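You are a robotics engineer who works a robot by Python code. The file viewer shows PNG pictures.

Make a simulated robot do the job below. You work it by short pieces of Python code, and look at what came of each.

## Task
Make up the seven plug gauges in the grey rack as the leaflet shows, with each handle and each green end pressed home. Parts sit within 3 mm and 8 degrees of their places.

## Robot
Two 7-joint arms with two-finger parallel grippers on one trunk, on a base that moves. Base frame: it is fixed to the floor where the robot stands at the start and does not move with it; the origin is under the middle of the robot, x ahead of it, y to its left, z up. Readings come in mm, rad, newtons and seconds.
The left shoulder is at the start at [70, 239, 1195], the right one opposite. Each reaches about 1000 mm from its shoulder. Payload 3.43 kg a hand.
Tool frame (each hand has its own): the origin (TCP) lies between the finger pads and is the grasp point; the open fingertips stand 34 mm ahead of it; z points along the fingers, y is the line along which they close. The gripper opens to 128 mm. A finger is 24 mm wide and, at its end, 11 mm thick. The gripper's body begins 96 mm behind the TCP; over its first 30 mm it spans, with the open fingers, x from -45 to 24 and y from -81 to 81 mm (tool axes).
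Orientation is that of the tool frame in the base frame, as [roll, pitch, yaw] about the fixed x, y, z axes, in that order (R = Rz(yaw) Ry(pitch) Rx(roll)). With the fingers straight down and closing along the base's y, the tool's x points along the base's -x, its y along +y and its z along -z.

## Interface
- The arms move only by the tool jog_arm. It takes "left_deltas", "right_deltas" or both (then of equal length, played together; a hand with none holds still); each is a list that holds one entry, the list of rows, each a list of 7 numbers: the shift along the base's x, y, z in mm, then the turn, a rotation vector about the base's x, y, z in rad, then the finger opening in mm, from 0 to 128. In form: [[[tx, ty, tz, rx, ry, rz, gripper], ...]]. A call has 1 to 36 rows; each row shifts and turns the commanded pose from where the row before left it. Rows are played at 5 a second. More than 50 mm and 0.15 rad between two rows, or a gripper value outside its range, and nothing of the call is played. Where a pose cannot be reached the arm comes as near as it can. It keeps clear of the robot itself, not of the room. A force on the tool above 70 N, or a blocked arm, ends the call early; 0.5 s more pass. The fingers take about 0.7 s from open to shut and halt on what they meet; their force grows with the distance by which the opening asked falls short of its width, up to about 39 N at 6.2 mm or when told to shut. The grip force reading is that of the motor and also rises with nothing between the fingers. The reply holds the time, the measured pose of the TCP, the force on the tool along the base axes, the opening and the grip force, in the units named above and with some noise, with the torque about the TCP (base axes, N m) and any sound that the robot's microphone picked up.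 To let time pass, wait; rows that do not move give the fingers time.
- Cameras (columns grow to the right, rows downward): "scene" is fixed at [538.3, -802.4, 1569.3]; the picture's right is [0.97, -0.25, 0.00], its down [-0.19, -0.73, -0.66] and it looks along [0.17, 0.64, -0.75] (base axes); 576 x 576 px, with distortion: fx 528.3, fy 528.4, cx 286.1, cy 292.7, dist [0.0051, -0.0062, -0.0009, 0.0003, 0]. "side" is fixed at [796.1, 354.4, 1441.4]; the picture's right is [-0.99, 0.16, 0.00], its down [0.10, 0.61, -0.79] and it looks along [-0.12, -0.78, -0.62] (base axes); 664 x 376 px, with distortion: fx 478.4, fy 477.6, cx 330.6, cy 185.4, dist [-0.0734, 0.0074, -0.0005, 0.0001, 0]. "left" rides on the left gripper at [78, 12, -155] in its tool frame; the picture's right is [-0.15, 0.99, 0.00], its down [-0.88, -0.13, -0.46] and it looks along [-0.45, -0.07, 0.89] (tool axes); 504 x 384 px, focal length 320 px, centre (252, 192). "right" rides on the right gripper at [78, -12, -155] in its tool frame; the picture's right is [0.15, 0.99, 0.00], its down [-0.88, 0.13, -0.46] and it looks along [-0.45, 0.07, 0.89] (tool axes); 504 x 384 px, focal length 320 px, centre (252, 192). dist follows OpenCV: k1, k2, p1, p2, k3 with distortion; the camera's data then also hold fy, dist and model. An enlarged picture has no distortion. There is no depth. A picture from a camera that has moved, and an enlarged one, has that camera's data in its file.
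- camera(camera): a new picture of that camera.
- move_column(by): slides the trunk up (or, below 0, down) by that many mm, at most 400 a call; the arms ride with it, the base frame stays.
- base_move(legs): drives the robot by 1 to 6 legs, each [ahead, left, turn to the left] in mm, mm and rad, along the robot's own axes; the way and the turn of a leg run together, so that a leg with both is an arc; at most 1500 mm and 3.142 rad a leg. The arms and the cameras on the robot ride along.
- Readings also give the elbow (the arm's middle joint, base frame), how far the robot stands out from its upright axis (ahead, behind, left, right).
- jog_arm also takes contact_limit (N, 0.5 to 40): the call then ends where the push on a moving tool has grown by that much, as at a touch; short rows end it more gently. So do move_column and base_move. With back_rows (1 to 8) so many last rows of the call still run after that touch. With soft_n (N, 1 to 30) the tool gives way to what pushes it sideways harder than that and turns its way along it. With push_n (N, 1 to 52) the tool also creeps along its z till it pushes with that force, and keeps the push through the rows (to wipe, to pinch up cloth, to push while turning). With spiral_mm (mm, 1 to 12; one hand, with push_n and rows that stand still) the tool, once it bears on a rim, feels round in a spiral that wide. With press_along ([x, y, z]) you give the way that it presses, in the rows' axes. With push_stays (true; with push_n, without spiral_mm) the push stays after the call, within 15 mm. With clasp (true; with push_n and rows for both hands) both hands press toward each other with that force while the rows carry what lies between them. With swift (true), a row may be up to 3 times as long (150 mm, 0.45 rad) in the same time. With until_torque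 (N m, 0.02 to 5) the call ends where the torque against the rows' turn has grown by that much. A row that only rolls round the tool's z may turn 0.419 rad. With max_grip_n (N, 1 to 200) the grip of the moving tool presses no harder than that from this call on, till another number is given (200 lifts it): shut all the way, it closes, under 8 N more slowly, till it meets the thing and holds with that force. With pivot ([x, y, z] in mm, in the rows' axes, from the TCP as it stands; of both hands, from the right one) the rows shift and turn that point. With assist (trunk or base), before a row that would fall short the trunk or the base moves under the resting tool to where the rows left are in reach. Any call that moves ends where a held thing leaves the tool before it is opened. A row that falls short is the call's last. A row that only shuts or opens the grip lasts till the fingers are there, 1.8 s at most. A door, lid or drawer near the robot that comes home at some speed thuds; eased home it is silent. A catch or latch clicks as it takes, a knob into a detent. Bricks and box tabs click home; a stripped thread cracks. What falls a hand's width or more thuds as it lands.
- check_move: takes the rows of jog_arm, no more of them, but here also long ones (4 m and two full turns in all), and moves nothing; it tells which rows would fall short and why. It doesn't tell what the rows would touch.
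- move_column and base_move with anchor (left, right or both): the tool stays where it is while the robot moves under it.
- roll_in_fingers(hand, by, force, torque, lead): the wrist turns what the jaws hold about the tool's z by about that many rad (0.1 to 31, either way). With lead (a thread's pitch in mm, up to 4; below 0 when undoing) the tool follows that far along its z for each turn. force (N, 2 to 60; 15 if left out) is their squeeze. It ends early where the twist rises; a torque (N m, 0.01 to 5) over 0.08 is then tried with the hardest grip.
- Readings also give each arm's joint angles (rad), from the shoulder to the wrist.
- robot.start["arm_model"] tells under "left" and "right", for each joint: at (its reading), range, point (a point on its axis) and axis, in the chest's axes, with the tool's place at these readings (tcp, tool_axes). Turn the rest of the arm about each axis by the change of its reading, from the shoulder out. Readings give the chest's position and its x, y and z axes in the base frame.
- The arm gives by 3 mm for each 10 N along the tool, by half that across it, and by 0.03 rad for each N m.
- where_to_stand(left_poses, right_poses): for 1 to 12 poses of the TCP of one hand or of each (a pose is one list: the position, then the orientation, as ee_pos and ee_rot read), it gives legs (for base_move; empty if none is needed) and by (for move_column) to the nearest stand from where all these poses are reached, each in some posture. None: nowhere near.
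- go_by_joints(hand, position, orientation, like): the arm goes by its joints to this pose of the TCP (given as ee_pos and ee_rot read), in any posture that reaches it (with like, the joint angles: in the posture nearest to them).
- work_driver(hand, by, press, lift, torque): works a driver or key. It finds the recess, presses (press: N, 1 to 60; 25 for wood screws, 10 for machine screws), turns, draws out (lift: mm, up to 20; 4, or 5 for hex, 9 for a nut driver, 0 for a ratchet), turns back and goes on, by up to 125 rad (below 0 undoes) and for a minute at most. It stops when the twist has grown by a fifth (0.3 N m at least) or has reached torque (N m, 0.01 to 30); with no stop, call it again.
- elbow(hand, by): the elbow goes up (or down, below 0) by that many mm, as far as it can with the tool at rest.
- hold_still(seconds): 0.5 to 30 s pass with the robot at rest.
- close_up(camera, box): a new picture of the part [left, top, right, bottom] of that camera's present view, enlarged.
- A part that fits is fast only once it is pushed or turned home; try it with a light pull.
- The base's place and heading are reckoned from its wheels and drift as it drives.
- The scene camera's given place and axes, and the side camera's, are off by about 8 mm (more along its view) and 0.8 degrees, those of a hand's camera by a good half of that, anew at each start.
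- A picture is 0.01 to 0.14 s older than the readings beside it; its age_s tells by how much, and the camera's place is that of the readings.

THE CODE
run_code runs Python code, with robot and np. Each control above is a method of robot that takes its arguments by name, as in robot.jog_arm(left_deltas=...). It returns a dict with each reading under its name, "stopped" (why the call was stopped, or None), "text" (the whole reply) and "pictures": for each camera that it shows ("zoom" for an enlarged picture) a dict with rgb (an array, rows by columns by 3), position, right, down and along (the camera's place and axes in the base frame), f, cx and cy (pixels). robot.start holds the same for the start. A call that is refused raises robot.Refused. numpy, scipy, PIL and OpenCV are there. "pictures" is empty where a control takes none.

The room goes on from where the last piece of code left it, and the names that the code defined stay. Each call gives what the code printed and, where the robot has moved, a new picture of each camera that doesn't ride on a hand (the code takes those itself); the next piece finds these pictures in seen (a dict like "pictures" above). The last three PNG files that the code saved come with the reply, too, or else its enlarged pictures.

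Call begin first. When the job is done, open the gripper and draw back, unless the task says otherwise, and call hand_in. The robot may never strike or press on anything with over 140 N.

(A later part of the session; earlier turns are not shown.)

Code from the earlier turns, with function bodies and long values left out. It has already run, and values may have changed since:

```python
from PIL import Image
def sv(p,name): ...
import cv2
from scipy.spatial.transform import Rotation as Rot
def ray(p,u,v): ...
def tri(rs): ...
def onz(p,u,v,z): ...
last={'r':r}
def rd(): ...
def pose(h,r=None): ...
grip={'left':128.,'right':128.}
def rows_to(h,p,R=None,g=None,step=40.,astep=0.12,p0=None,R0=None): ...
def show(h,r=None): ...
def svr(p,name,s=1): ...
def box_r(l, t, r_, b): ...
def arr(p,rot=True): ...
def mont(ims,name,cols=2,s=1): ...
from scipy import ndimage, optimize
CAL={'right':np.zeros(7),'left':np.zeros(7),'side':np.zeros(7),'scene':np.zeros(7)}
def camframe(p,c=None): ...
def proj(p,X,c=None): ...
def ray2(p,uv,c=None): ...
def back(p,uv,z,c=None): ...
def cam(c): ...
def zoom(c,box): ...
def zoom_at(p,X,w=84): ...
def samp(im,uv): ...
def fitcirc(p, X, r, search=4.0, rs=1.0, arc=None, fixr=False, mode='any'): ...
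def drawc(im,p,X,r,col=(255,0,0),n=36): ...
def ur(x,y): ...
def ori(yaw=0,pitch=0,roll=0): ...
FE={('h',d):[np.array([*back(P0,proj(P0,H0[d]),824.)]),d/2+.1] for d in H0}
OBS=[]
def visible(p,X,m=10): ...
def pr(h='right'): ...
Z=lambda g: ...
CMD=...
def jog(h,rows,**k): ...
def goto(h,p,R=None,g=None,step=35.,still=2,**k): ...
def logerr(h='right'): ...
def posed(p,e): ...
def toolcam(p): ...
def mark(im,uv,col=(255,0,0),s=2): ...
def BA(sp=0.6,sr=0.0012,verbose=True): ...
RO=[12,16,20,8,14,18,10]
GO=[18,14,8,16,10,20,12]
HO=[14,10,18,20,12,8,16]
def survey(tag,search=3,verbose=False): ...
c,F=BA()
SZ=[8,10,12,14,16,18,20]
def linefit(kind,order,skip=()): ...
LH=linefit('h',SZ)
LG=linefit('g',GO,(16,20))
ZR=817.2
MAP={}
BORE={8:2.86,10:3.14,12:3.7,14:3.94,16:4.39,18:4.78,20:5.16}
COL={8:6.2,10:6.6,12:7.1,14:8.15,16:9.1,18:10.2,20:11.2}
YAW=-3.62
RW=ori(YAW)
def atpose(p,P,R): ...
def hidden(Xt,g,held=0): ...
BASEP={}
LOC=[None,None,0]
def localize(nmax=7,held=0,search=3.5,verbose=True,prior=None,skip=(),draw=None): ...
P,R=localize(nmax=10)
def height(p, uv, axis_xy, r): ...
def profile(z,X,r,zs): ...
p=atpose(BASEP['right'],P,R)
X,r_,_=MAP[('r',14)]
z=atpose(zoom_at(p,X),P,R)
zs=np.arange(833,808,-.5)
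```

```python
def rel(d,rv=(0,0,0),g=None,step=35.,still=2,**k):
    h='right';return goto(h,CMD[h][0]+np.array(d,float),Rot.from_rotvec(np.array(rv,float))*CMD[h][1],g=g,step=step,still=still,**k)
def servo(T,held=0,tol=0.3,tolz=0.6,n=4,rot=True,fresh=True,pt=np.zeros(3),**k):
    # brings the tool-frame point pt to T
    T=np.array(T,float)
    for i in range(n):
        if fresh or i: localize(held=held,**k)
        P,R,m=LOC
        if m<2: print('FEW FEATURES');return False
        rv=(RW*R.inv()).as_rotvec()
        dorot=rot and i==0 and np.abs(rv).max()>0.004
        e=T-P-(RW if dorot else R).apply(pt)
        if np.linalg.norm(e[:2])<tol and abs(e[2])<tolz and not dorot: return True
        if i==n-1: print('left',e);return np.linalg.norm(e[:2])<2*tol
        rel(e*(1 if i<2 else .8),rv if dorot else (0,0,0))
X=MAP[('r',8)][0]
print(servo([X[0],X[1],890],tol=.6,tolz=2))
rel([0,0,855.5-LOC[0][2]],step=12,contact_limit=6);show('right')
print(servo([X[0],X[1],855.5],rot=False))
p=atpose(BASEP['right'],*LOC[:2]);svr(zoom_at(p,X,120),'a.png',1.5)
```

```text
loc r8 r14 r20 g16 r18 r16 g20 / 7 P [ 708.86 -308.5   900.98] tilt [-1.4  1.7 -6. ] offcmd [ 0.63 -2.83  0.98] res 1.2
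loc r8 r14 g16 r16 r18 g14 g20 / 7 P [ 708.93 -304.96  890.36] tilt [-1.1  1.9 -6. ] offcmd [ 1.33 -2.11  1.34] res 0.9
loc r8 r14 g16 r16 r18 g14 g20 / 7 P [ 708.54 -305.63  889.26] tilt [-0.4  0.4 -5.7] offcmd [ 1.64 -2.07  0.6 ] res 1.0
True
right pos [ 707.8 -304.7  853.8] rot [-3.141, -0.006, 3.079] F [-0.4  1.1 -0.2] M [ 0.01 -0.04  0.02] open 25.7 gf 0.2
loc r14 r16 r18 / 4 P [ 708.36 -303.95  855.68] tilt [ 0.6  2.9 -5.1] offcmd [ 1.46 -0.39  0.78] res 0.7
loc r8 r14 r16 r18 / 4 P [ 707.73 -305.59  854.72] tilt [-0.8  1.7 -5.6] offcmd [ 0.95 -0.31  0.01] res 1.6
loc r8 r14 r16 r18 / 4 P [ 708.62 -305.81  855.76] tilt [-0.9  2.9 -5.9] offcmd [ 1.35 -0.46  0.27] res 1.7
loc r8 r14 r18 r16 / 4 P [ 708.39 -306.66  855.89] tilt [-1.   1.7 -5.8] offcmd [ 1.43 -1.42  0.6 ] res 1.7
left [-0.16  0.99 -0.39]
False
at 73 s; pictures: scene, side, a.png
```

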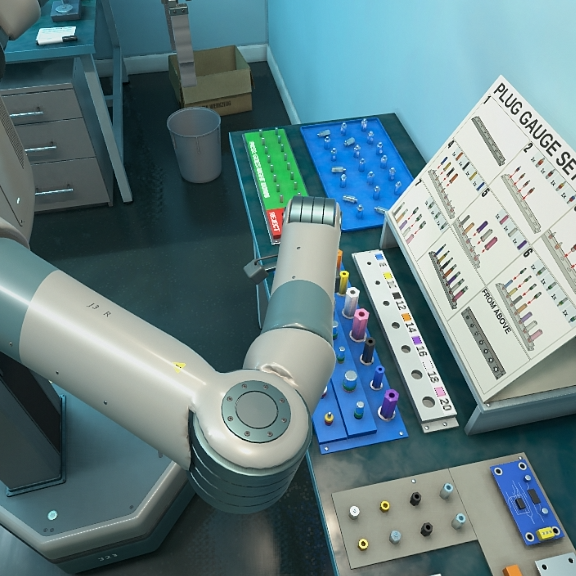

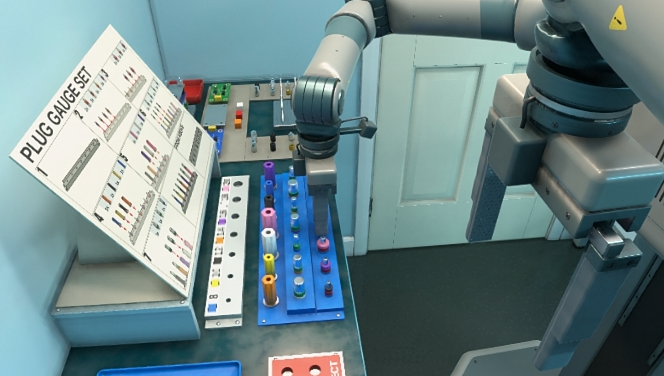

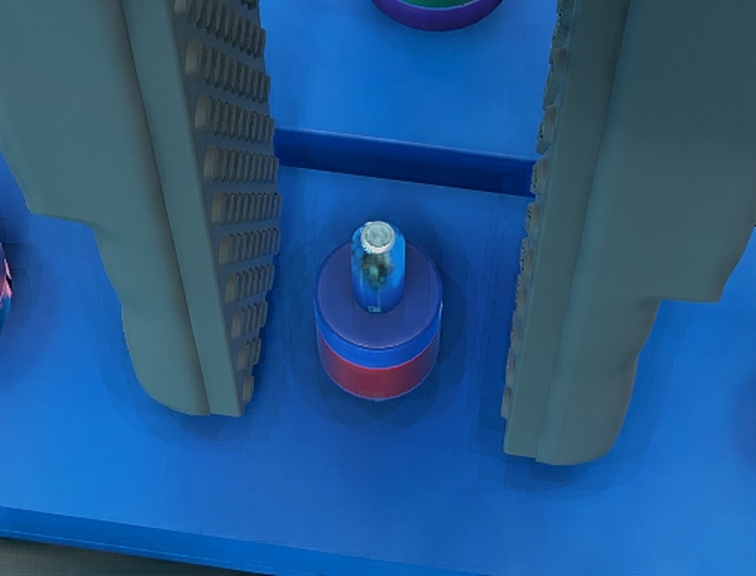

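```python
rel([0,0.8,0]);localize()
r=jog('right',[Z(0)]*7,max_grip_n=25);show('right');print(r['text'])
P,R=localize(held=1,skip=[('r',8)])
z=atpose(zoom_at(atpose(BASEP['right'],P,R),X),P,R)
o=fitcirc(z,[X[0],X[1],844.9],1.7,search=2,rs=.4);print(o,R.inv().apply(o[0]-P))
o2=fitcirc(z,[X[0],X[1],827.85],6.2,search=2,rs=.15,arc=(120,240),fixr=True);print(o2,R.inv().apply(o2[0]-P))
im=drawc(drawc(arr(z,0).copy(),z,*o[:2]),z,*o2[:2],(255,255,0));mont([im[::-1,::-1]],'a.png',1,2)
```

```text
loc r8 r14 r16 r18 / 4 P [ 708.61 -305.66  855.91] tilt [-1.6  3.  -6.3] offcmd [ 1.65 -1.22  0.63] res 1.6
right pos [ 707.2 -305.5  855.6] rot [-3.14, 0.001, 3.086] F [ 0.4 -1.   0.3] M [-0.01  0.01  0.02] open 11.7 gf 23.1
time: 76.1
left_ee_pos: [601.4, 120.3, 1151.4]
left_ee_rot: [3.14, 0.003, 3.14]
left_contact_force: [-0.6, 0.1, 0.0]
left_mean force: [-0.09, 0.14, 0.15]
left_moment: [0.01, 0.02, -0.03]
left_opening: 128.0
left_grip_force: 0.1
left_joint angles: [1.874, 0.747, -1.312, 2.258, 2.042, -1.775, 1.59]
left_elbow: [576.5, 446.5, 1307.8]
right_ee_pos: [707.2, -305.5, 855.6]
right_ee_rot: [-3.14, 0.001, 3.086]
right_contact_force: [0.4, -1.0, 0.3]
right_mean force: [0.09, 0.2, -0.16]
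right_moment: [-0.01, 0.01, 0.02]
right_opening: 11.7
right_grip_force: 23.1
right_joint angles: [1.351, 0.86, -1.588, 2.044, -1.787, 1.473, -1.892]
right_elbow: [549.0, -602.8, 1131.4]
right joints allow a turn about the tool's z of: [4.887, -1.047]
trunk travel left (down, up): [-677.0, 263.0]
robot x, y, heading: [183.3, -60.2, -0.003]
stands out: [574.0, 299.0, 584.0, 613.0]
chest position: [188.8, -60.1, 1199.3]
chest axes: [[1.0, -0.002, -0.0038], [0.002, 1.0, 0.0002], [0.0038, -0.0002, 1.0]]
loc r20 r14 r16 r18 / 4 P [ 708.13 -305.46  855.89] tilt [-1.4 -1.2  2.1] offcmd [ 1.17 -1.01  0.61] res 0.6
(array([ 708.38, -305.56,  844.9 ]), 1.6227630202605372, 0.01885044200338859, 0.9222222222222223) [-0.24 -0.07 10.99]
(array([ 707.68, -305.59,  827.85]), 6.2, 0.035159562155744783, 0.9857142857142858) [ 0.47 -0.12 28.04]
at 76 s; pictures: scene, side, a.png
```

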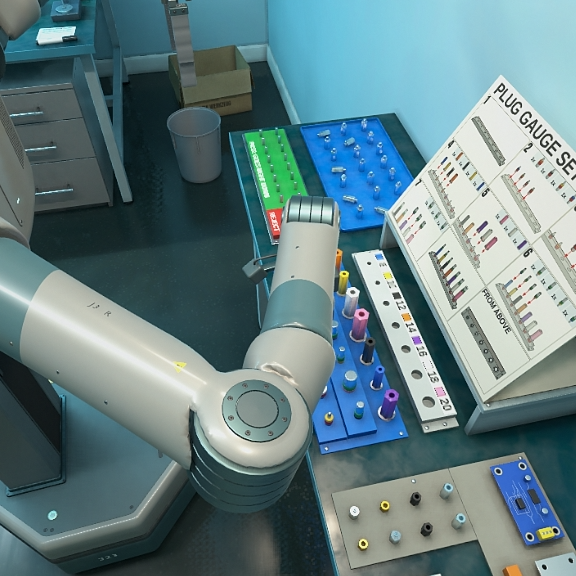

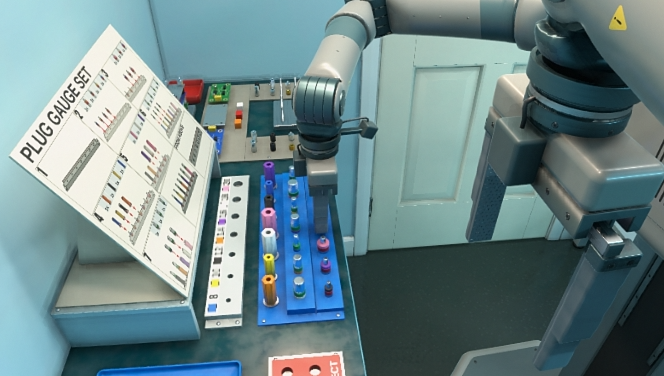

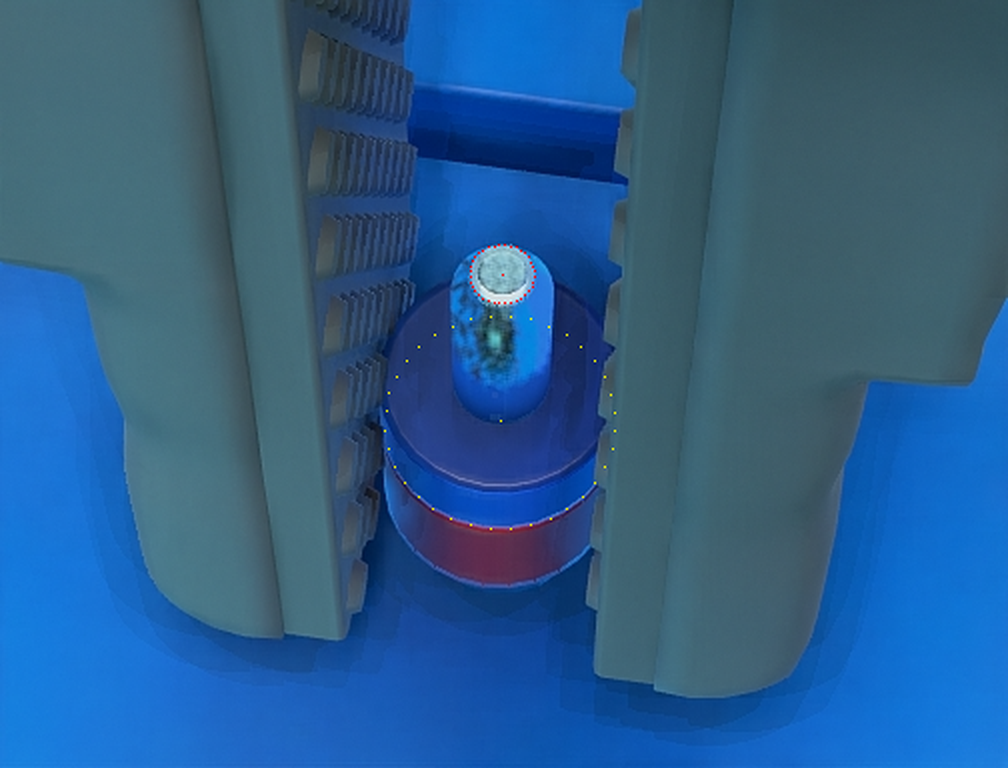

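```python
del MAP[('r',8)]
rel([0,0,20],step=5,still=0,contact_limit=10);show('right')
goto('right',CMD['right'][0]+[0,0,75],still=0)
H=MAP[('h',8)][0]
off=LOC[0]*0+[1.2,-1,.6]
goto('right',np.r_[H[:2],950]-off,still=0);goto('right',np.r_[H[:2],895]-off,still=3);show('right')
P,R=localize(held=1,draw='b.png')
pt=toolcam(BASEP['right']);z=toolcam(zoom_at(pt,[0,0,36]))
im=arr(z,0).copy()
for zz,rr in((11,1.62),(24,6),(36,6),(48,4),(50,4)): drawc(im,z,[0,0,zz],rr)
mont([im[::-1,::-1]],'a.png',1,2)
```

```text
right pos [ 708.4 -306.6  873.2] rot [-3.14, 0.001, 3.086] F [ 0.  -0.2 -0.6] M [ 0.   -0.02  0.  ] open 11.7 gf 22.8
right pos [ 882.4 -158.2  894.5] rot [-3.138, 0.001, 3.086] F [ 0.3  0.4 -0.6] M [ 0.03 -0.01 -0.04] open 11.7 gf 23.0
loc h10 t14 h12 h14 / 5 P [ 882.71 -157.64  896.63] tilt [-1.4 -1.4  1.8] offcmd [1.05 1.48 2.23] res 0.4
at 82 s; pictures: scene, side, b.png, a.png
```

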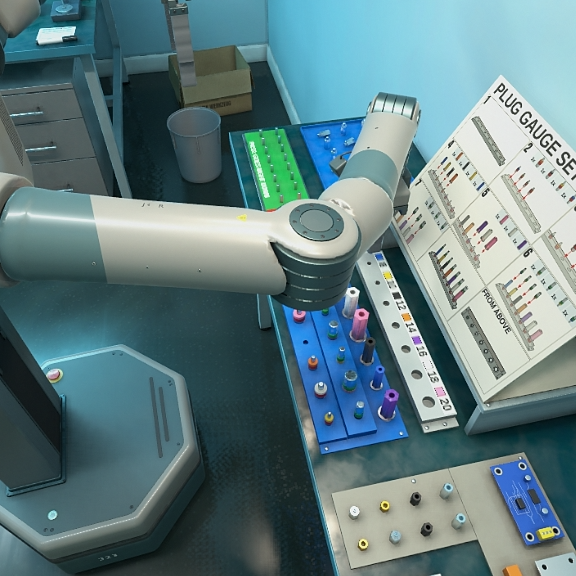

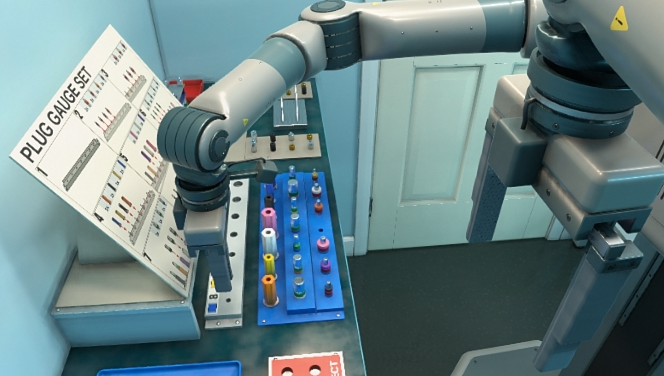

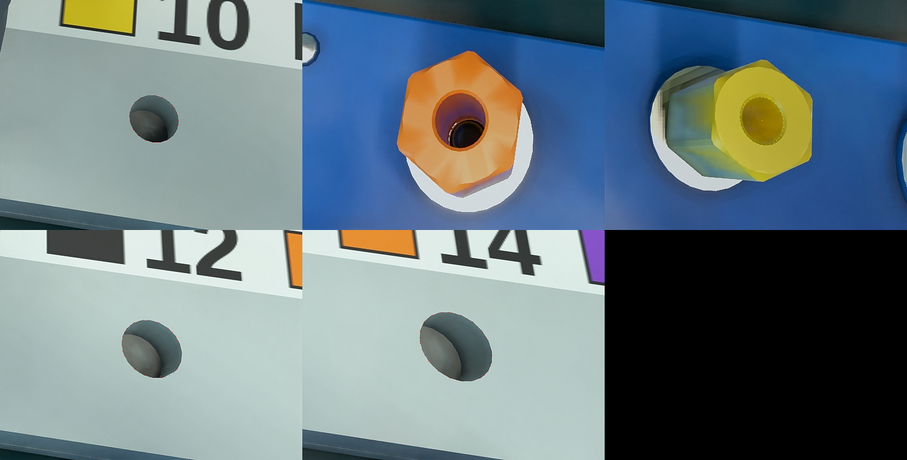

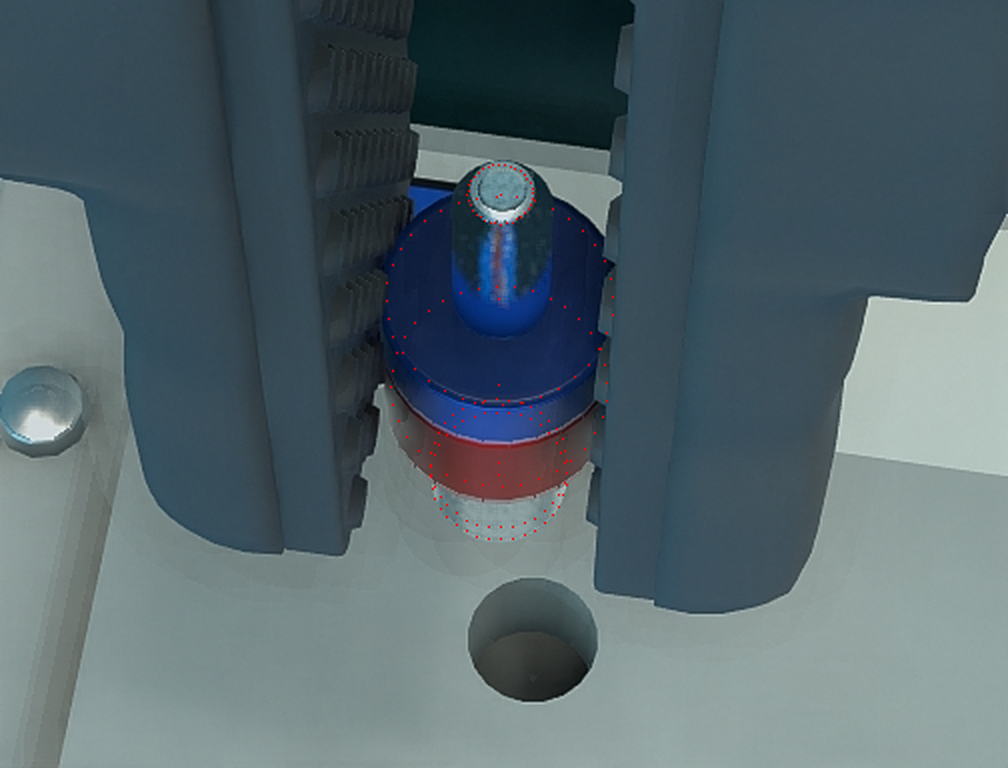

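```python
pt=np.array([0,-0.08,50.5])
P,R,_=LOC
rel(H+[0,0,4]-P-R.apply(pt),step=10)
print(servo(H+[0,0,3],held=1,pt=pt,tol=.3,tolz=1.2,rot=False,n=5))
z=toolcam(zoom_at(toolcam(BASEP['right']),[0,0,36]));svr(z,'a.png',1.5)
show('right')
```

```text
loc h10 t14 h12 / 4 P [ 883.   -160.5   871.41] tilt [-1.8 -0.8  2.1] offcmd [1.25 0.95 1.94] res 0.4
loc h10 t14 h12 / 4 P [ 882.93 -160.54  871.06] tilt [-1.8 -0.9  2.1] offcmd [1.36 0.36 2.3 ] res 0.4
loc h10 t14 h12 / 4 P [ 883.09 -159.89  869.95] tilt [-1.7 -0.9  2. ] offcmd [1.64 0.42 1.55] res 0.4
True
right pos [ 882.3 -160.4  868.2] rot [-3.138, 0.001, 3.086] F [-0.3 -0.6  0.2] M [-0.01  0.02  0.01] open 11.7 gf 23.2
at 84 s; pictures: scene, side, a.png
```

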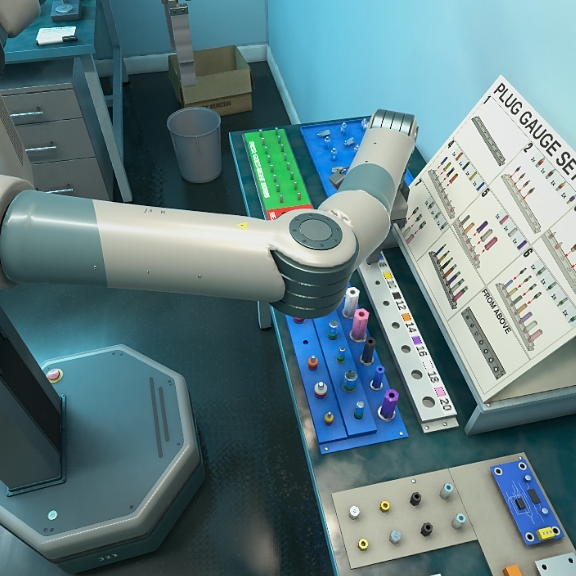

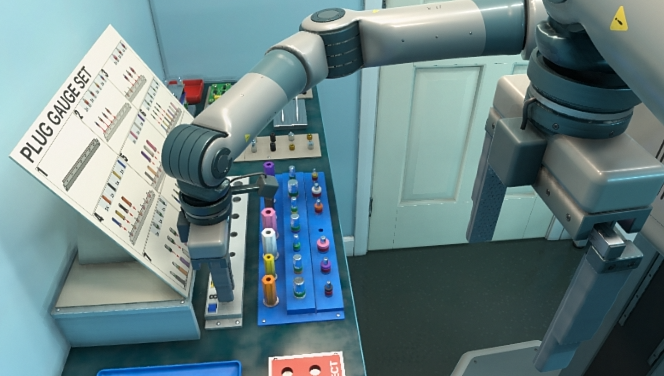

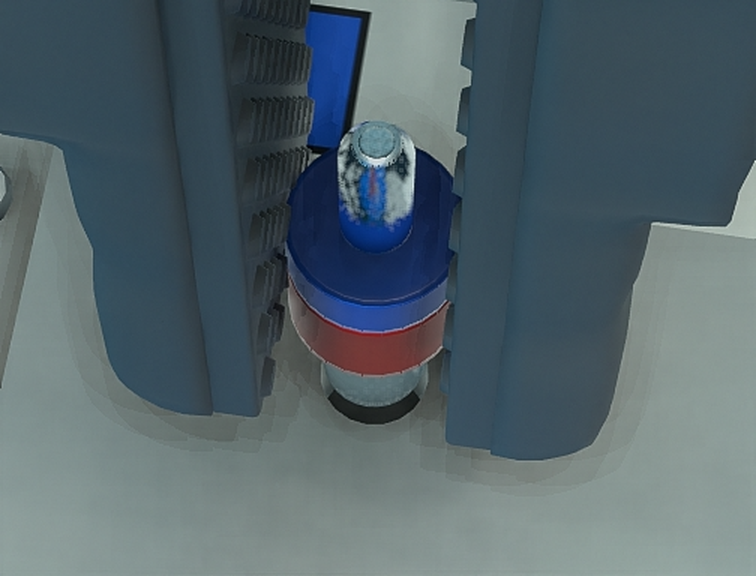

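```python
def resync():
    # after a stop the commanded pose is unknown: take it from the reading
    a,Ra=pose('right');CMD['right'][0]=a.copy()
def down(dz,lim=5,step=1.0,**k):
    n=int(np.ceil(dz/step));g=grip['right']
    r=jog('right',[[0,0,-dz/n,0,0,0,g]]*n+[Z(g)]*2,contact_limit=lim,**k)
    if r['stopped']:resync()
    show('right');snd=[l for l in r['text'].split('\n') if 'sound' in l.lower() or 'hear' in l.lower() or 'click' in l.lower()]
    if snd:print(snd)
    return r
def force():
    r=rd();return np.array(r['right_mean force'])
r=down(16,5);print(r['text'][:300]);print(force())
P,R=localize(held=1);print('bottom',P+R.apply(pt)-H)
z=toolcam(zoom_at(toolcam(BASEP['right']),[0,0,36]));svr(z,'a.png',1.5)
```

```text
STOPPED stopped in row 16 (right hand): the force on the tool changed by as much as was asked; the commanded pose now lies on the row's line, as far along as the tool got
right pos [ 882.  -161.1  857.3] rot [-3.14, 0.003, 3.086] F [ 0.5 -0.1 -0.4] M [ 0.   -0.02 -0.03] open 11.7 gf 23.0
time: 88.1
left_ee_pos: [600.4, 121.1, 1152.2]
left_ee_rot: [3.14, 0.002, 3.14]
left_contact_force: [-0.3, 0.3, 0.2]
left_moment: [0.02, -0.01, -0.03]
left_opening: 128.0
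left_grip_force: 0.1
left_joint angles: [1.868, 0.749, -1.316, 2.265, 2.033, -1.77, 1.593]
left_elbow: [572.3, 444.1, 1312.0]
rig
[ 0.13 -0.26  0.12]
loc h10 t14 h12 / 4 P [ 882.75 -159.73  858.69] tilt [-2.  -0.7  2. ] offcmd [0.75 1.37 1.39] res 0.3
bottom [-0.08  0.22 -9.01]
at 89 s; pictures: scene, side, a.png
```

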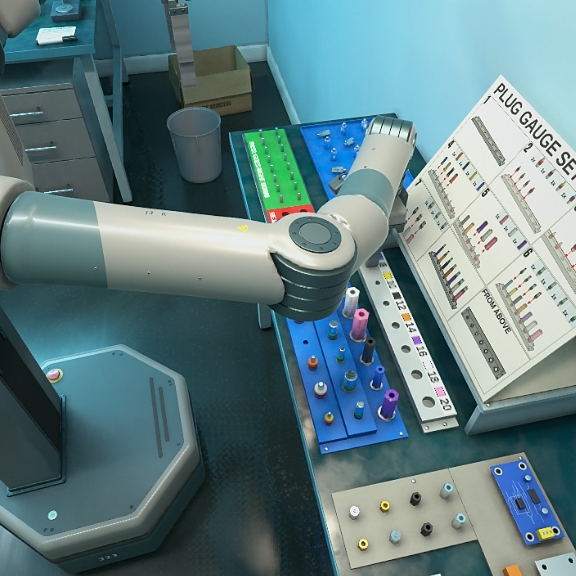

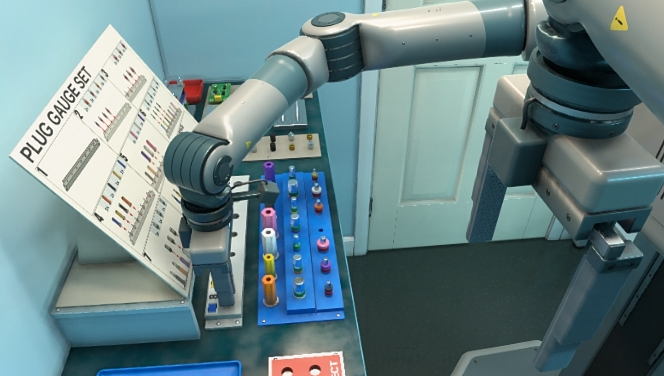

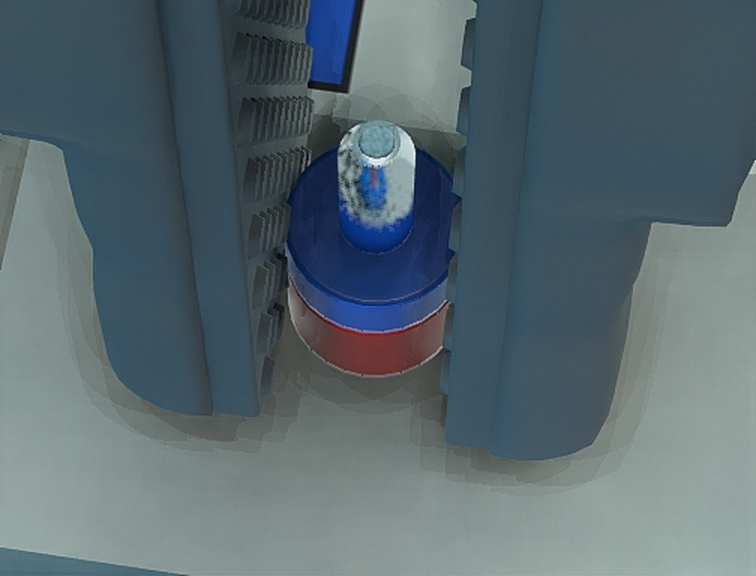

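```python
jog('right',[Z(17)]*3+[Z(24)]*3);show('right')
rel([0,0,40],step=10,still=3)
del MAP[('h',8)]
P,R=localize()
z=atpose(zoom_at(atpose(BASEP['right'],P,R),H+[0,0,16]),P,R)
for h in (846,847,848):
    o=fitcirc(z,[H[0],H[1],h],1.62,search=2,rs=.2);print(h,o[0]-H,o[1:])
for h in (833,834,835):
    o=fitcirc(z,[H[0],H[1],h],6.05,search=1,rs=.2,arc=(-60,60));print(h,o[0]-H,o[1:])
svr(z,'a.png',1.5)
```

```text
right pos [ 882.8 -160.   856.5] rot [3.139, -0.001, 3.085] F [-0.2  0.7 -0.3] M [-0.01  0.01 -0.02] open 23.7 gf 0.0
loc h10 t14 h12 h14 / 5 P [ 882.06 -159.86  898.99] tilt [ 3.8 -0.9  1.3] offcmd [0.06 1.24 1.69] res 0.7
846 [ 0.79  0.45 28.8 ] (1.791335109075143, 0.06199626207796349, 0.5777777777777777)
847 [ 0.4   0.42 29.8 ] (1.7818408047352787, 0.05750958333236933, 0.5666666666666667)
848 [ 0.02  0.23 30.8 ] (1.7942098224448972, 0.0930774255109601, 0.6111111111111112)
833 [ 0.73  0.3  15.8 ] (6.503043767570002, 0.016280213996467285, 0.7)
834 [ 0.35  0.26 16.8 ] (6.486580736960349, 0.019895824786674954, 0.6571428571428571)
835 [ 0.02  0.23 17.8 ] (6.43629270569671, 0.01557216526808336, 0.6428571428571429)
at 92 s; pictures: scene, side, a.png
```

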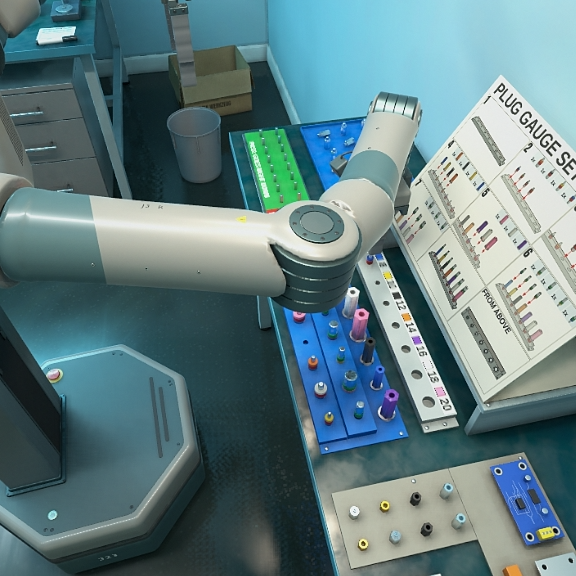

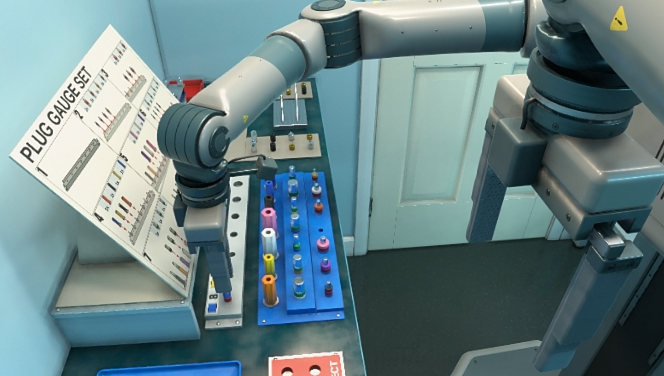

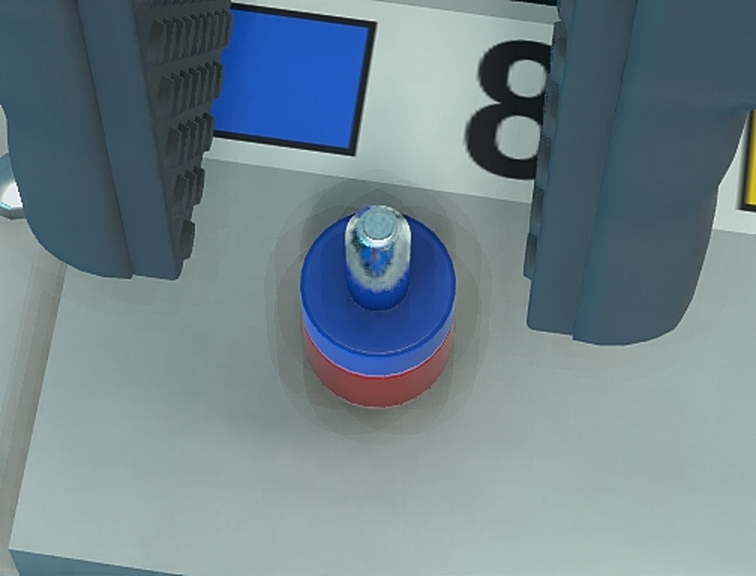

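```python
HOLE={d:np.r_[LH[d][:2],ZR] for d in SZ}
ZC=834.5
def addcollar(d):
    P,R,_=LOC;H=HOLE[d];X=np.r_[H[:2],ZC]
    z=atpose(zoom_at(atpose(BASEP['right'],P,R),X),P,R)
    o=fitcirc(z,X,COL[d],search=1.2,rs=.35);print('collar',d,o[0]-X,np.round(o[1:],2))
    if o[3]>.7: MAP[('c',d)]=[o[0],o[1],'any']
    return z
addcollar(8)
OFF=np.array([1.0,0.,1.2])
def travel(xy,z,zt=945,g=None):
    c=CMD['right'][0]
    if c[2]<zt-3: goto('right',[c[0],c[1],zt],still=0)
    goto('right',np.r_[np.array(xy[:2])-OFF[:2],max(zt,z)],g=g,still=1)
    goto('right',np.r_[np.array(xy[:2])-OFF[:2],z-OFF[2]],step=20,still=3)
def heldpic(zc=36): return toolcam(zoom_at(toolcam(BASEP['right']),[0,0,zc]))
def shift(a,b,zc,half=(5,5)):
    # picture shift of the held part (mm, in the picture's axes)
    u,v=proj(a,[0,0,zc]);s=a['f']/205;w,h=int(half[0]*s),int(half[1]*s);u,v=int(u),int(v)
    E=lambda p:cv2.Laplacian(cv2.GaussianBlur(np.asarray(p['rgb']).astype(np.float32),(0,0),1.5),cv2.CV_32F)
    A=np.abs(E(a)).sum(-1);B=np.abs(E(b)).sum(-1);m=25
    M=cv2.matchTemplate(B[v-h-m:v+h+m,u-w-m:u+w+m],A[v-h:v+h,u-w:u+w],cv2.TM_CCOEFF_NORMED)
    k=np.unravel_index(M.argmax(),M.shape);return np.array([(k[1]-m)/s,(k[0]-m)/s,M.max()])
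HELD={}
def pick(key,ztcp,width,zhover,zbottom,gn=25):
    X=MAP[key][0].copy()
    travel(X,zhover,g=width+12)
    assert servo([X[0],X[1],zhover],tol=1.0,tolz=3)
    P=LOC[0];rel([X[0]-P[0],X[1]-P[1],0],still=0)
    r=down(P[2]-ztcp,6,step=4);assert not r['stopped']
    servo([X[0],X[1],ztcp],tol=.45,tolz=1.0,rot=False,n=4)
    assert np.linalg.norm(LOC[0][:2]-X[:2])<1.2
    jog('right',[Z(0)]*7,max_grip_n=gn);show('right');assert abs(last['r']['right_opening']-width)<3
    feat=MAP.pop(key)
    P,R=localize(held=1)
    pt=R.inv().apply(np.r_[X[:2],zbottom]-P);print('in hand',pt);pt[1]=-0.08
    HELD.update(key=key,pt=pt,feat=feat,pic=heldpic(),R=R)
    r=jog('right',[[0,0,4,0,0,0,0]]*5,contact_limit=10);assert not r['stopped']
def place_red(d):
    H=HOLE[d];pt=HELD['pt']
    travel(H,893);localize(held=1)
    b=heldpic();print('shift',shift(HELD['pic'],b,pt[2]-26,(4,5)))
    P,R,_=LOC;rv=(RW*R.inv()).as_rotvec()
    if np.abs(rv).max()<0.004:rv*=0
    rel(H+[0,0,4.5]-P-(Rot.from_rotvec(rv)*R).apply(pt),rv,step=10)
    assert servo(H+[0,0,3],held=1,pt=pt,tol=.3,tolz=1.5,rot=False,n=6)
    r=down(17,5)
    P,R=localize(held=1);e=P+R.apply(pt)-H;print('bottom',e)
    c=heldpic()
    return e,[b,c]
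def release(w,up=40):
    jog('right',[Z(w+4)]*3+[Z(w+11)]*3);rel([0,0,up],step=10,still=3)
def do_red(d):
    w=max(13,d+2.4)
    pick(('r',d),855.5,w,888,805.3)
    e,ims=place_red(d)
    assert e[2]<-8,'not in'
    release(w);del MAP[('h',d)]
    localize();z=addcollar(d)
    return [arr(i) for i in ims+[z]]
mont(do_red(10),'a.png',3)
```

```text
collar 8 [0.18 0.24 0.  ] [6.47 0.02 0.83]
loc r10 r18 g12 r14 g10 / 5 P [ 698.33 -461.96  886.19] tilt [ 2.4 -1.3  3.6] offcmd [ 0.84 -0.69 -0.61] res 1.1
right pos [ 696.9 -460.2  856.1] rot [3.139, -0.001, 3.085] F [0.1 0.1 0.8] M [0.01 0.03 0.  ] open 24.4 gf 0.0
loc r10 r14 / 2 P [ 699.22 -461.02  856.94] tilt [ 3.3 -0.4  3.1] offcmd [ 1.57 -0.44  0.83] res 0.5
loc r10 r14 / 2 P [ 699.18 -461.44  855.68] tilt [ 3.5 -0.4  3.2] offcmd [ 2.25 -0.61  1.02] res 0.5
loc r10 r14 / 2 P [ 698.17 -461.69  855.44] tilt [ 3.5 -0.4  3.3] offcmd [ 1.93 -1.03  0.96] res 0.5
loc r10 r14 / 2 P [ 697.35 -460.91  855.34] tilt [ 3.2 -0.3  2.9] offcmd [ 0.85 -0.58  0.81] res 0.5
left [ 1.15 -0.36  0.16]
Traceback (most recent call last):
  File "code29", line 62, in <module>
    mont(do_red(10),'a.png',3)
         ~~~~~~^^^^
  File "code29", line 56, in do_red
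    pick(('r',d),855.5,w,888,805.3)
    ~~~~^^^^^^^^^^^^^^^^^^^^^^^^^^^
  File "code29", line 33, in pick
    assert np.linalg.norm(LOC[0][:2]-X[:2])<1.2
           ^^^^^^^^^^^^^^^^^^^^^^^^^^^^^^^^^^^^
AssertionError
at 102 s; pictures: scene, side, 487_zoom.png, 489_zoom.png, 490_zoom.png
```

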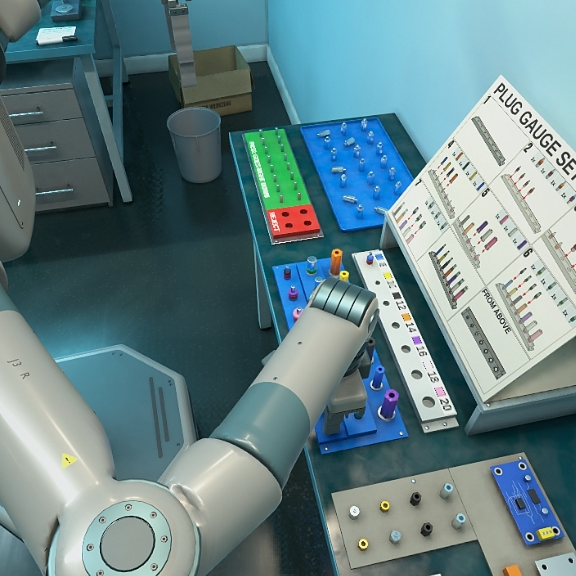

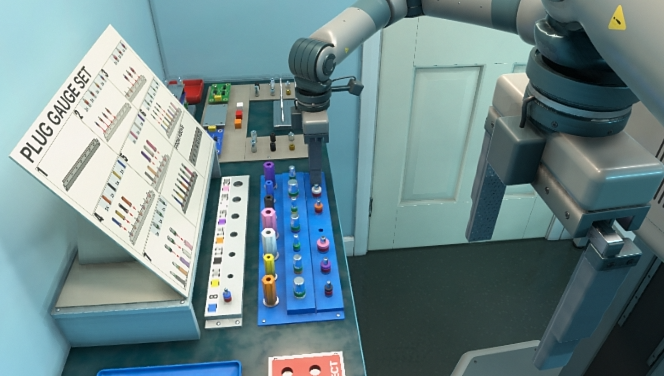

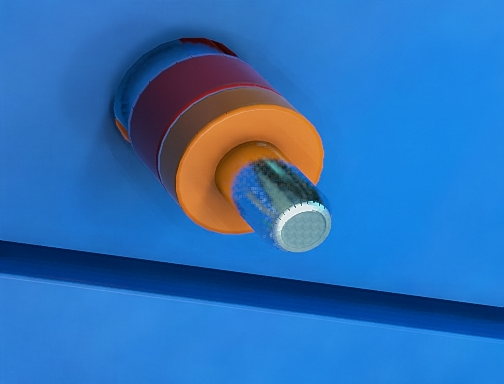

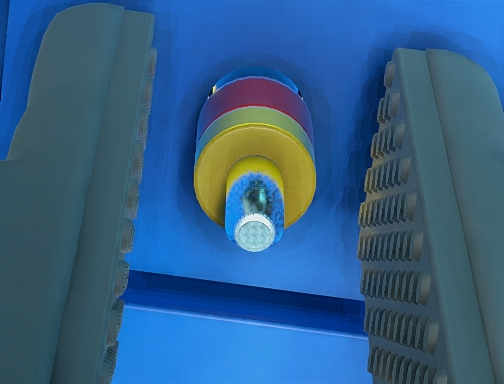

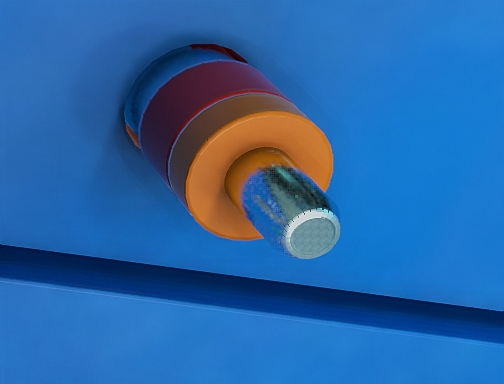

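```python
X=MAP[('r',10)][0]
def q(tag):
    P,R=localize(verbose=False);print(tag,P-np.r_[X[:2],855.5],'cmd',CMD['right'][0]-np.r_[X[:2],855.5],last['r']['time'])
q('now')
for i in range(3): rd();q('wait')
for d in ([.3,0,0],[.3,0,0],[.3,0,0],[.3,0,0],[0,-.3,0],[0,-.3,0],[-.3,0,0],[-.3,0,0],[0,.3,0],[0,.3,0]):
    rel(d,still=3);q(d)
rd();q('wait')
Image.new('RGB',(8,8)).save('a.png')
```

```text
now [-1.14  0.37 -0.16] cmd [-2.    0.94 -0.97] 101.7
wait [-1.19  0.43 -0.2 ] cmd [-2.    0.94 -0.97] 102.2
wait [-1.13  0.44 -0.17] cmd [-2.    0.94 -0.97] 102.7
wait [-1.14  0.45 -0.16] cmd [-2.    0.94 -0.97] 103.2
[0.3, 0, 0] [ 0.04  0.73 -0.37] cmd [-1.7   0.94 -0.97] 104.1
[0.3, 0, 0] [-0.01  0.45  0.47] cmd [-1.4   0.94 -0.97] 105.0
[0.3, 0, 0] [0.01 0.36 0.47] cmd [-1.1   0.94 -0.97] 105.9
[0.3, 0, 0] [-0.01  0.38  0.43] cmd [-0.8   0.94 -0.97] 106.8
[0, -0.3, 0] [ 0.77  0.45 -0.49] cmd [-0.8   0.64 -0.97] 107.9
[0, -0.3, 0] [ 0.51 -0.78 -0.54] cmd [-0.8   0.34 -0.97] 108.8
[-0.3, 0, 0] [ 0.48 -0.85 -0.59] cmd [-1.1   0.34 -0.97] 109.7
[-0.3, 0, 0] [-0.26 -0.02 -0.76] cmd [-1.4   0.34 -0.97] 110.6
[0, 0.3, 0] [-0.28 -0.03 -0.77] cmd [-1.4   0.64 -0.97] 111.5
[0, 0.3, 0] [-0.27 -0.01 -0.75] cmd [-1.4   0.94 -0.97] 112.4
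wait [-0.28 -0.02 -0.75] cmd [-1.4   0.94 -0.97] 112.9
at 113 s; pictures: scene, side, a.png
```

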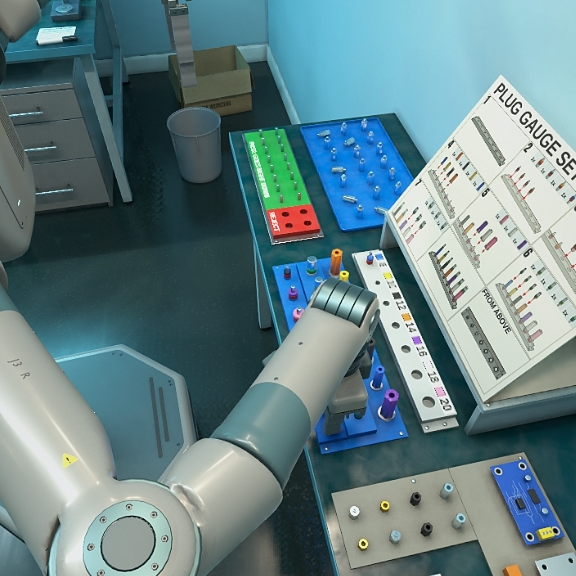

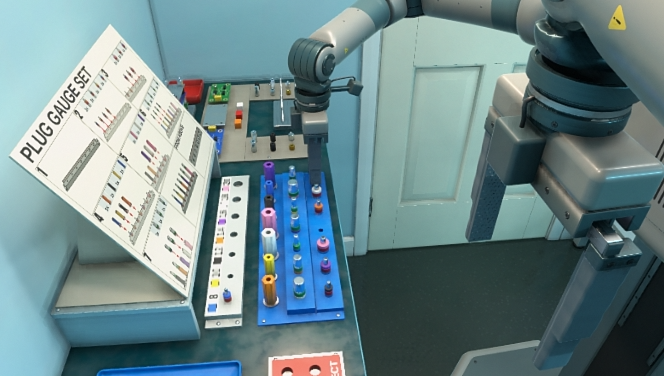

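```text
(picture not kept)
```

```python
def servo(T,held=0,tol=0.3,tolz=0.6,n=4,rot=True,fresh=True,pt=np.zeros(3),**k):
    T=np.array(T,float);offs=[]
    for i in range(n):
        if fresh or i: localize(held=held,verbose=False,**k)
        P,R,m=LOC
        if m<2: print('FEW FEATURES');return False
        rv=(RW*R.inv()).as_rotvec()
        dorot=rot and i==0 and np.abs(rv).max()>0.005
        Q=P+(RW if dorot else R).apply(pt);e=T-Q
        offs.append(Q-CMD['right'][0])
        if (np.linalg.norm(e[:2])<tol and abs(e[2])<tolz and not dorot) or i==n-1:
            print('servo',i,'err',-e,'tilt',np.round(-rv*1000,1),'nf',m);return np.linalg.norm(e[:2])<max(2*tol,.9)
        w=0.6**np.arange(len(offs))[::-1]
        rel(T-np.average(offs,0,w)-CMD['right'][0],rv if dorot else (0,0,0))
def pick(key,ztcp,width,zhover,zbottom,gn=25):
    X=MAP[key][0].copy()
    travel(X,zhover,g=width+12)
    assert servo([X[0],X[1],zhover],tol=1.0,tolz=3)
    P=LOC[0];rel([X[0]-P[0],X[1]-P[1],0],still=0)
    r=down(P[2]-ztcp,6,step=4);assert not r['stopped']
    servo([X[0],X[1],ztcp],tol=.5,tolz=1.2,rot=False,n=6)
    assert np.linalg.norm(LOC[0][:2]-X[:2])<1.2
    grab(key,width,zbottom,gn)
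def grab(key,width,zbottom,gn=25):
    X=MAP[key][0].copy();P,R,_=LOC
    jog('right',[Z(0)]*7,max_grip_n=gn);show('right');assert abs(last['r']['right_opening']-width)<3
    feat=MAP.pop(key)
    P2,R2=localize(held=1)
    if LOC[2]>=2:P,R=P2,R2
    pt=R.inv().apply(np.r_[X[:2],zbottom]-P);print('in hand',pt);pt[1]=-0.08
    HELD.update(key=key,pt=pt,feat=feat,pic=heldpic(),R=R)
    r=jog('right',[[0,0,4,0,0,0,0]]*5,contact_limit=10);assert not r['stopped']
def finish_red(d):
    w=max(13,d+2.4)
    e,ims=place_red(d)
    assert e[2]<-8,'not in'
    release(w);del MAP[('h',d)]
    localize();z=addcollar(d)
    return [arr(i) for i in ims+[z]]
def do_red(d):
    pick(('r',d),855.5,max(13,d+2.4),888,805.3);return finish_red(d)
grab(('r',10),13,805.3)
mont(finish_red(10),'a.png',3)
```

```text
right pos [ 697.5 -460.8  854. ] rot [3.137, -0.002, 3.085] F [-0.3 -0.1  1. ] M [ 0.03 -0.06 -0.02] open 12.0 gf 20.6
loc r18 r14 / 2 P [ 698.53 -461.08  854.75] tilt [4.2 0.2 4.5] offcmd [ 1.44 -0.75  0.22] res 0.6
in hand [ 0.01 -0.4  49.45]
loc h12 c8 t10 t14 h14 h16 / 7 P [ 879.38 -210.86  893.35] tilt [-4.3 -2.   2.7] offcmd [0.81 1.18 1.55] res 0.7
shift [0.   0.   0.48]
servo 5 err [ 0.35 -0.19  0.17] tilt [ 4.4 -2.8 -5.9] nf 5
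STOPPED stopped in row 16 (right hand): the force on the tool changed by as much as was asked; the commanded pose now lies on the row's line, as far along as the tool got
right pos [ 879.7 -212.4  855.1] rot [3.138, -0.002, 3.077] F [-0.6  1.  -0.4] M [0.03 0.   0.01] open 12.0 gf 21.0
loc h12 c8 t10 t14 h14 / 6 P [ 879.66 -212.17  857.33] tilt [ 4.8  1.4 -6.1] offcmd [-0.04  0.23  2.23] res 0.7
bottom [ 0.    0.02 -9.32]
loc h12 c8 t14 h14 h16 / 7 P [ 880.06 -212.71  897.1 ] tilt [ 2.5  2.9 -6.5] offcmd [ 0.36 -0.31  2.  ] res 0.7
collar 10 [ 0.2  -0.33  0.  ] [6.45 0.02 0.91]
at 133 s; pictures: scene, side, a.png
```

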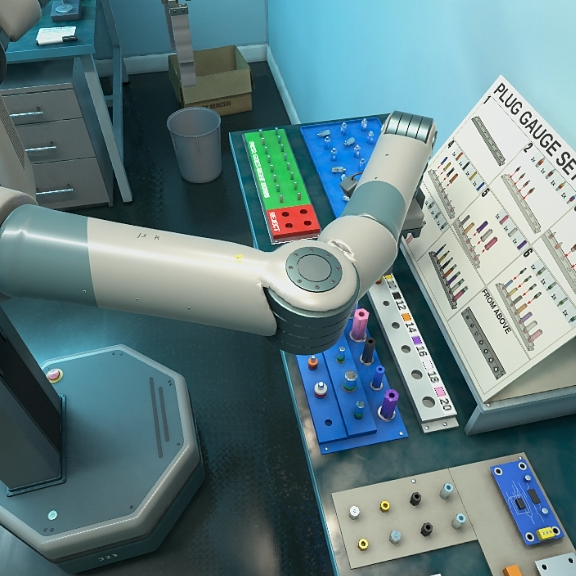

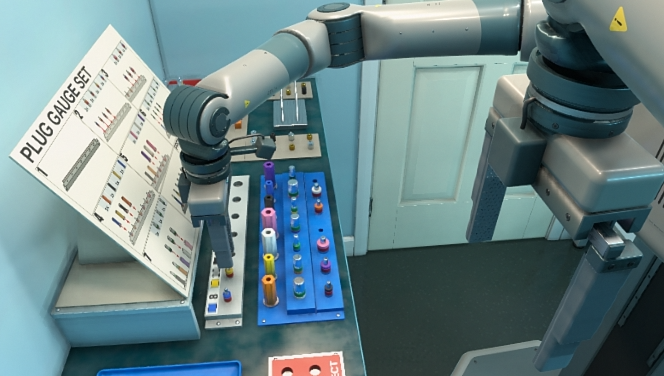

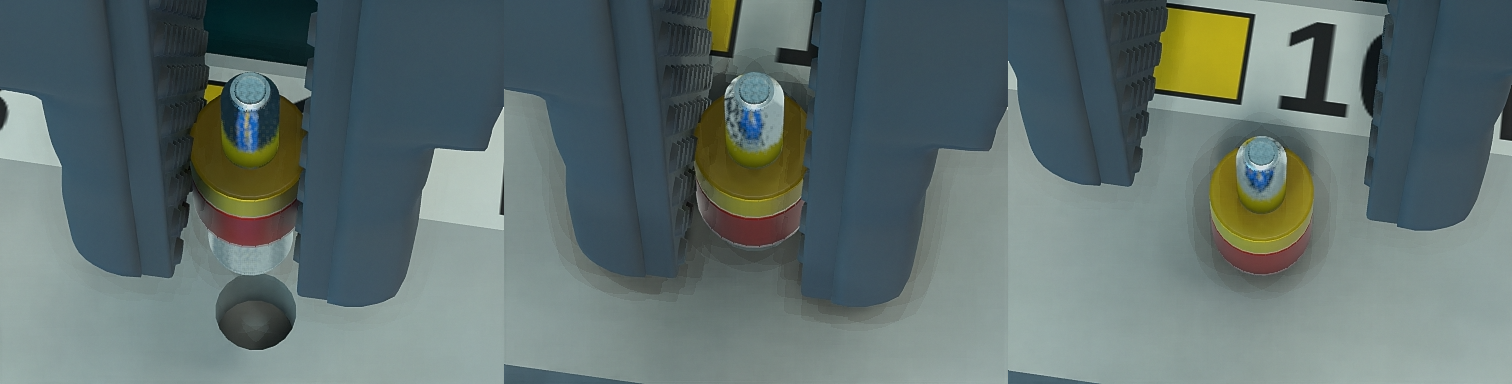

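```python
def place_red(d):
    H=HOLE[d];pt=HELD['pt']
    travel(H,893);localize(held=1)
    b=heldpic();print('shift',shift(HELD['pic'],b,pt[2]-26,(4,5)))
    P,R,_=LOC;rv=(RW*R.inv()).as_rotvec()
    rv=np.where(np.abs(rv)>0.006,rv*.5,0)
    rel(H+[0,0,4.5]-P-(Rot.from_rotvec(rv)*R).apply(pt),rv,step=10)
    assert servo(H+[0,0,3],held=1,pt=pt,tol=.4,tolz=1.5,rot=False,n=6)
    r=down(17,5)
    P,R=localize(held=1);e=P+R.apply(pt)-H;print('bottom',e)
    c=heldpic()
    return e,[b,c]
def pick(key,ztcp,width,zhover,zbottom,gn=25):
    X=MAP[key][0].copy()
    travel(X,zhover,g=width+12)
    P,R=localize();assert LOC[2]>=2
    rv=(RW*R.inv()).as_rotvec();rv=np.where(np.abs(rv)>0.005,rv*.5,0)
    rel([X[0]-P[0],X[1]-P[1],0],rv,still=1)
    r=down(P[2]-ztcp,6,step=4);assert not r['stopped']
    servo([X[0],X[1],ztcp],tol=.55,tolz=1.2,rot=False,n=6)
    assert np.linalg.norm(LOC[0][:2]-X[:2])<1.2
    grab(key,width,zbottom,gn)
ims=do_red(12);mont(ims,'a.png',3)
ims=do_red(14);mont(ims,'b.png',3)
```

```text
loc r12 r16 g18 r20 / 5 P [ 716.46 -149.96  889.73] tilt [ 5.2  2.2 -4.7] offcmd [-0.62 -0.2   2.93] res 1.9
right pos [ 718.9 -148.2  852.9] rot [3.14, -0.004, 3.077] F [0.3 0.7 0.2] M [ 0.   -0.02 -0.01] open 26.1 gf 0.1
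servo 0 err [ 0.16  0.45 -0.24] tilt [ 3.1  2.4 -3.6] nf 2
right pos [ 716.5 -147.8  853.8] rot [-3.137, 0.001, 3.076] F [ 0.  -0.2  0.4] M [-0.06 -0.01  0.  ] open 13.0 gf 22.7
loc r16 r20 / 2 P [ 717.35 -148.88  855.01] tilt [-1.9 -0.3 -0.6] offcmd [-1.36  0.69  2.44] res 0.2
in hand [-0.77 -0.75 49.71]
loc h14 c10 t18 t20 t10 h16 c8 / 7 P [ 875.98 -263.81  893.92] tilt [-1.2 -2.8 -6.6] offcmd [0.68 0.14 2.12] res 0.8
shift [0.  0.  0.5]
servo 1 err [ 0.03  0.18 -0.36] tilt [-0.3 -0.7  1.6] nf 7
STOPPED stopped in row 17 (right hand): the force on the tool changed by as much as was asked; the commanded pose now lies on the row's line, as far along as the tool got
right pos [ 875.3 -264.2  855.9] rot [-3.139, -0.002, 3.085] F [-0.1  0.1  0.4] M [-0.05  0.01 -0.02] open 13.0 gf 22.3
loc h14 c10 t18 t20 t10 h16 c8 / 7 P [ 876.1  -263.95  856.97] tilt [-1.  -0.1  1.7] offcmd [0.8  0.25 1.07] res 1.0
bottom [ 0.57 -0.18 -9.95]
loc h14 c10 t18 t20 t10 h16 c8 / 7 P [ 875.92 -263.98  896.67] tilt [-1.2  1.8  1.8] offcmd [0.62 0.22 0.77] res 0.7
collar 12 [-0.55  0.04  0.  ] [6.97 0.02 0.88]
loc r18 g10 r20 g12 r16 / 7 P [ 703.69 -359.64  886.68] tilt [-2.   2.6  2.7] offcmd [-0.29 -2.12 -0.12] res 1.1
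right pos [ 704.5 -355.3  854.3] rot [-3.139, -0.005, 3.086] F [-0.4 -0.2 -0.4] M [ 0.01 -0.01  0.01] open 28.2 gf 0.1
servo 2 err [ 0.34 -0.42 -0.19] tilt [0.4 3.1 3.1] nf 3
right pos [ 702.6 -357.7  854. ] rot [-3.141, 0.0, 3.086] F [ 0.4  1.5 -0.3] M [ 0.06  0.02 -0.01] open 14.9 gf 25.2
loc r18 r20 / 2 P [ 705.   -357.95  855.36] tilt [ 2.1 -0.1  4. ] offcmd [ 0.48 -0.89  0.02] res 0.4
in hand [ 0.04  0.31 50.06]
loc h16 c12 t20 t18 h18 c10 / 7 P [ 872.61 -317.02  892.52] tilt [2.7 2.5 1.3] offcmd [ 0.6  -1.16  0.72] res 0.9
shift [0.   0.   0.58]
servo 2 err [-0.2   0.32 -0.94] tilt [2.9 2.4 1. ] nf 5
STOPPED stopped in row 16 (right hand): the force on the tool changed by as much as was asked; the commanded pose now lies on the row's line, as far along as the tool got
right pos [ 872.3 -316.8  856.7] rot [3.137, -0.005, 3.085] F [ 0.8  2.5 -0.2] M [ 0.12 -0.06  0.  ] open 14.9 gf 25.0
loc h16 c12 t20 t18 h18 c10 / 7 P [ 873.48 -316.33  857.79] tilt [6.  1.8 1.3] offcmd [1.18 0.47 1.09] res 1.2
bottom [ 0.33 -0.25 -9.46]
loc h16 c12 t20 t18 h18 c10 / 7 P [ 873.24 -317.33  897.79] tilt [ 3.1 -3.4  0.8] offcmd [ 0.94 -0.53  1.09] res 1.0
collar 14 [ 0.26 -0.41  0.  ] [7.96 0.02 0.82]
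at 182 s; pictures: scene, side, a.png, b.png
```

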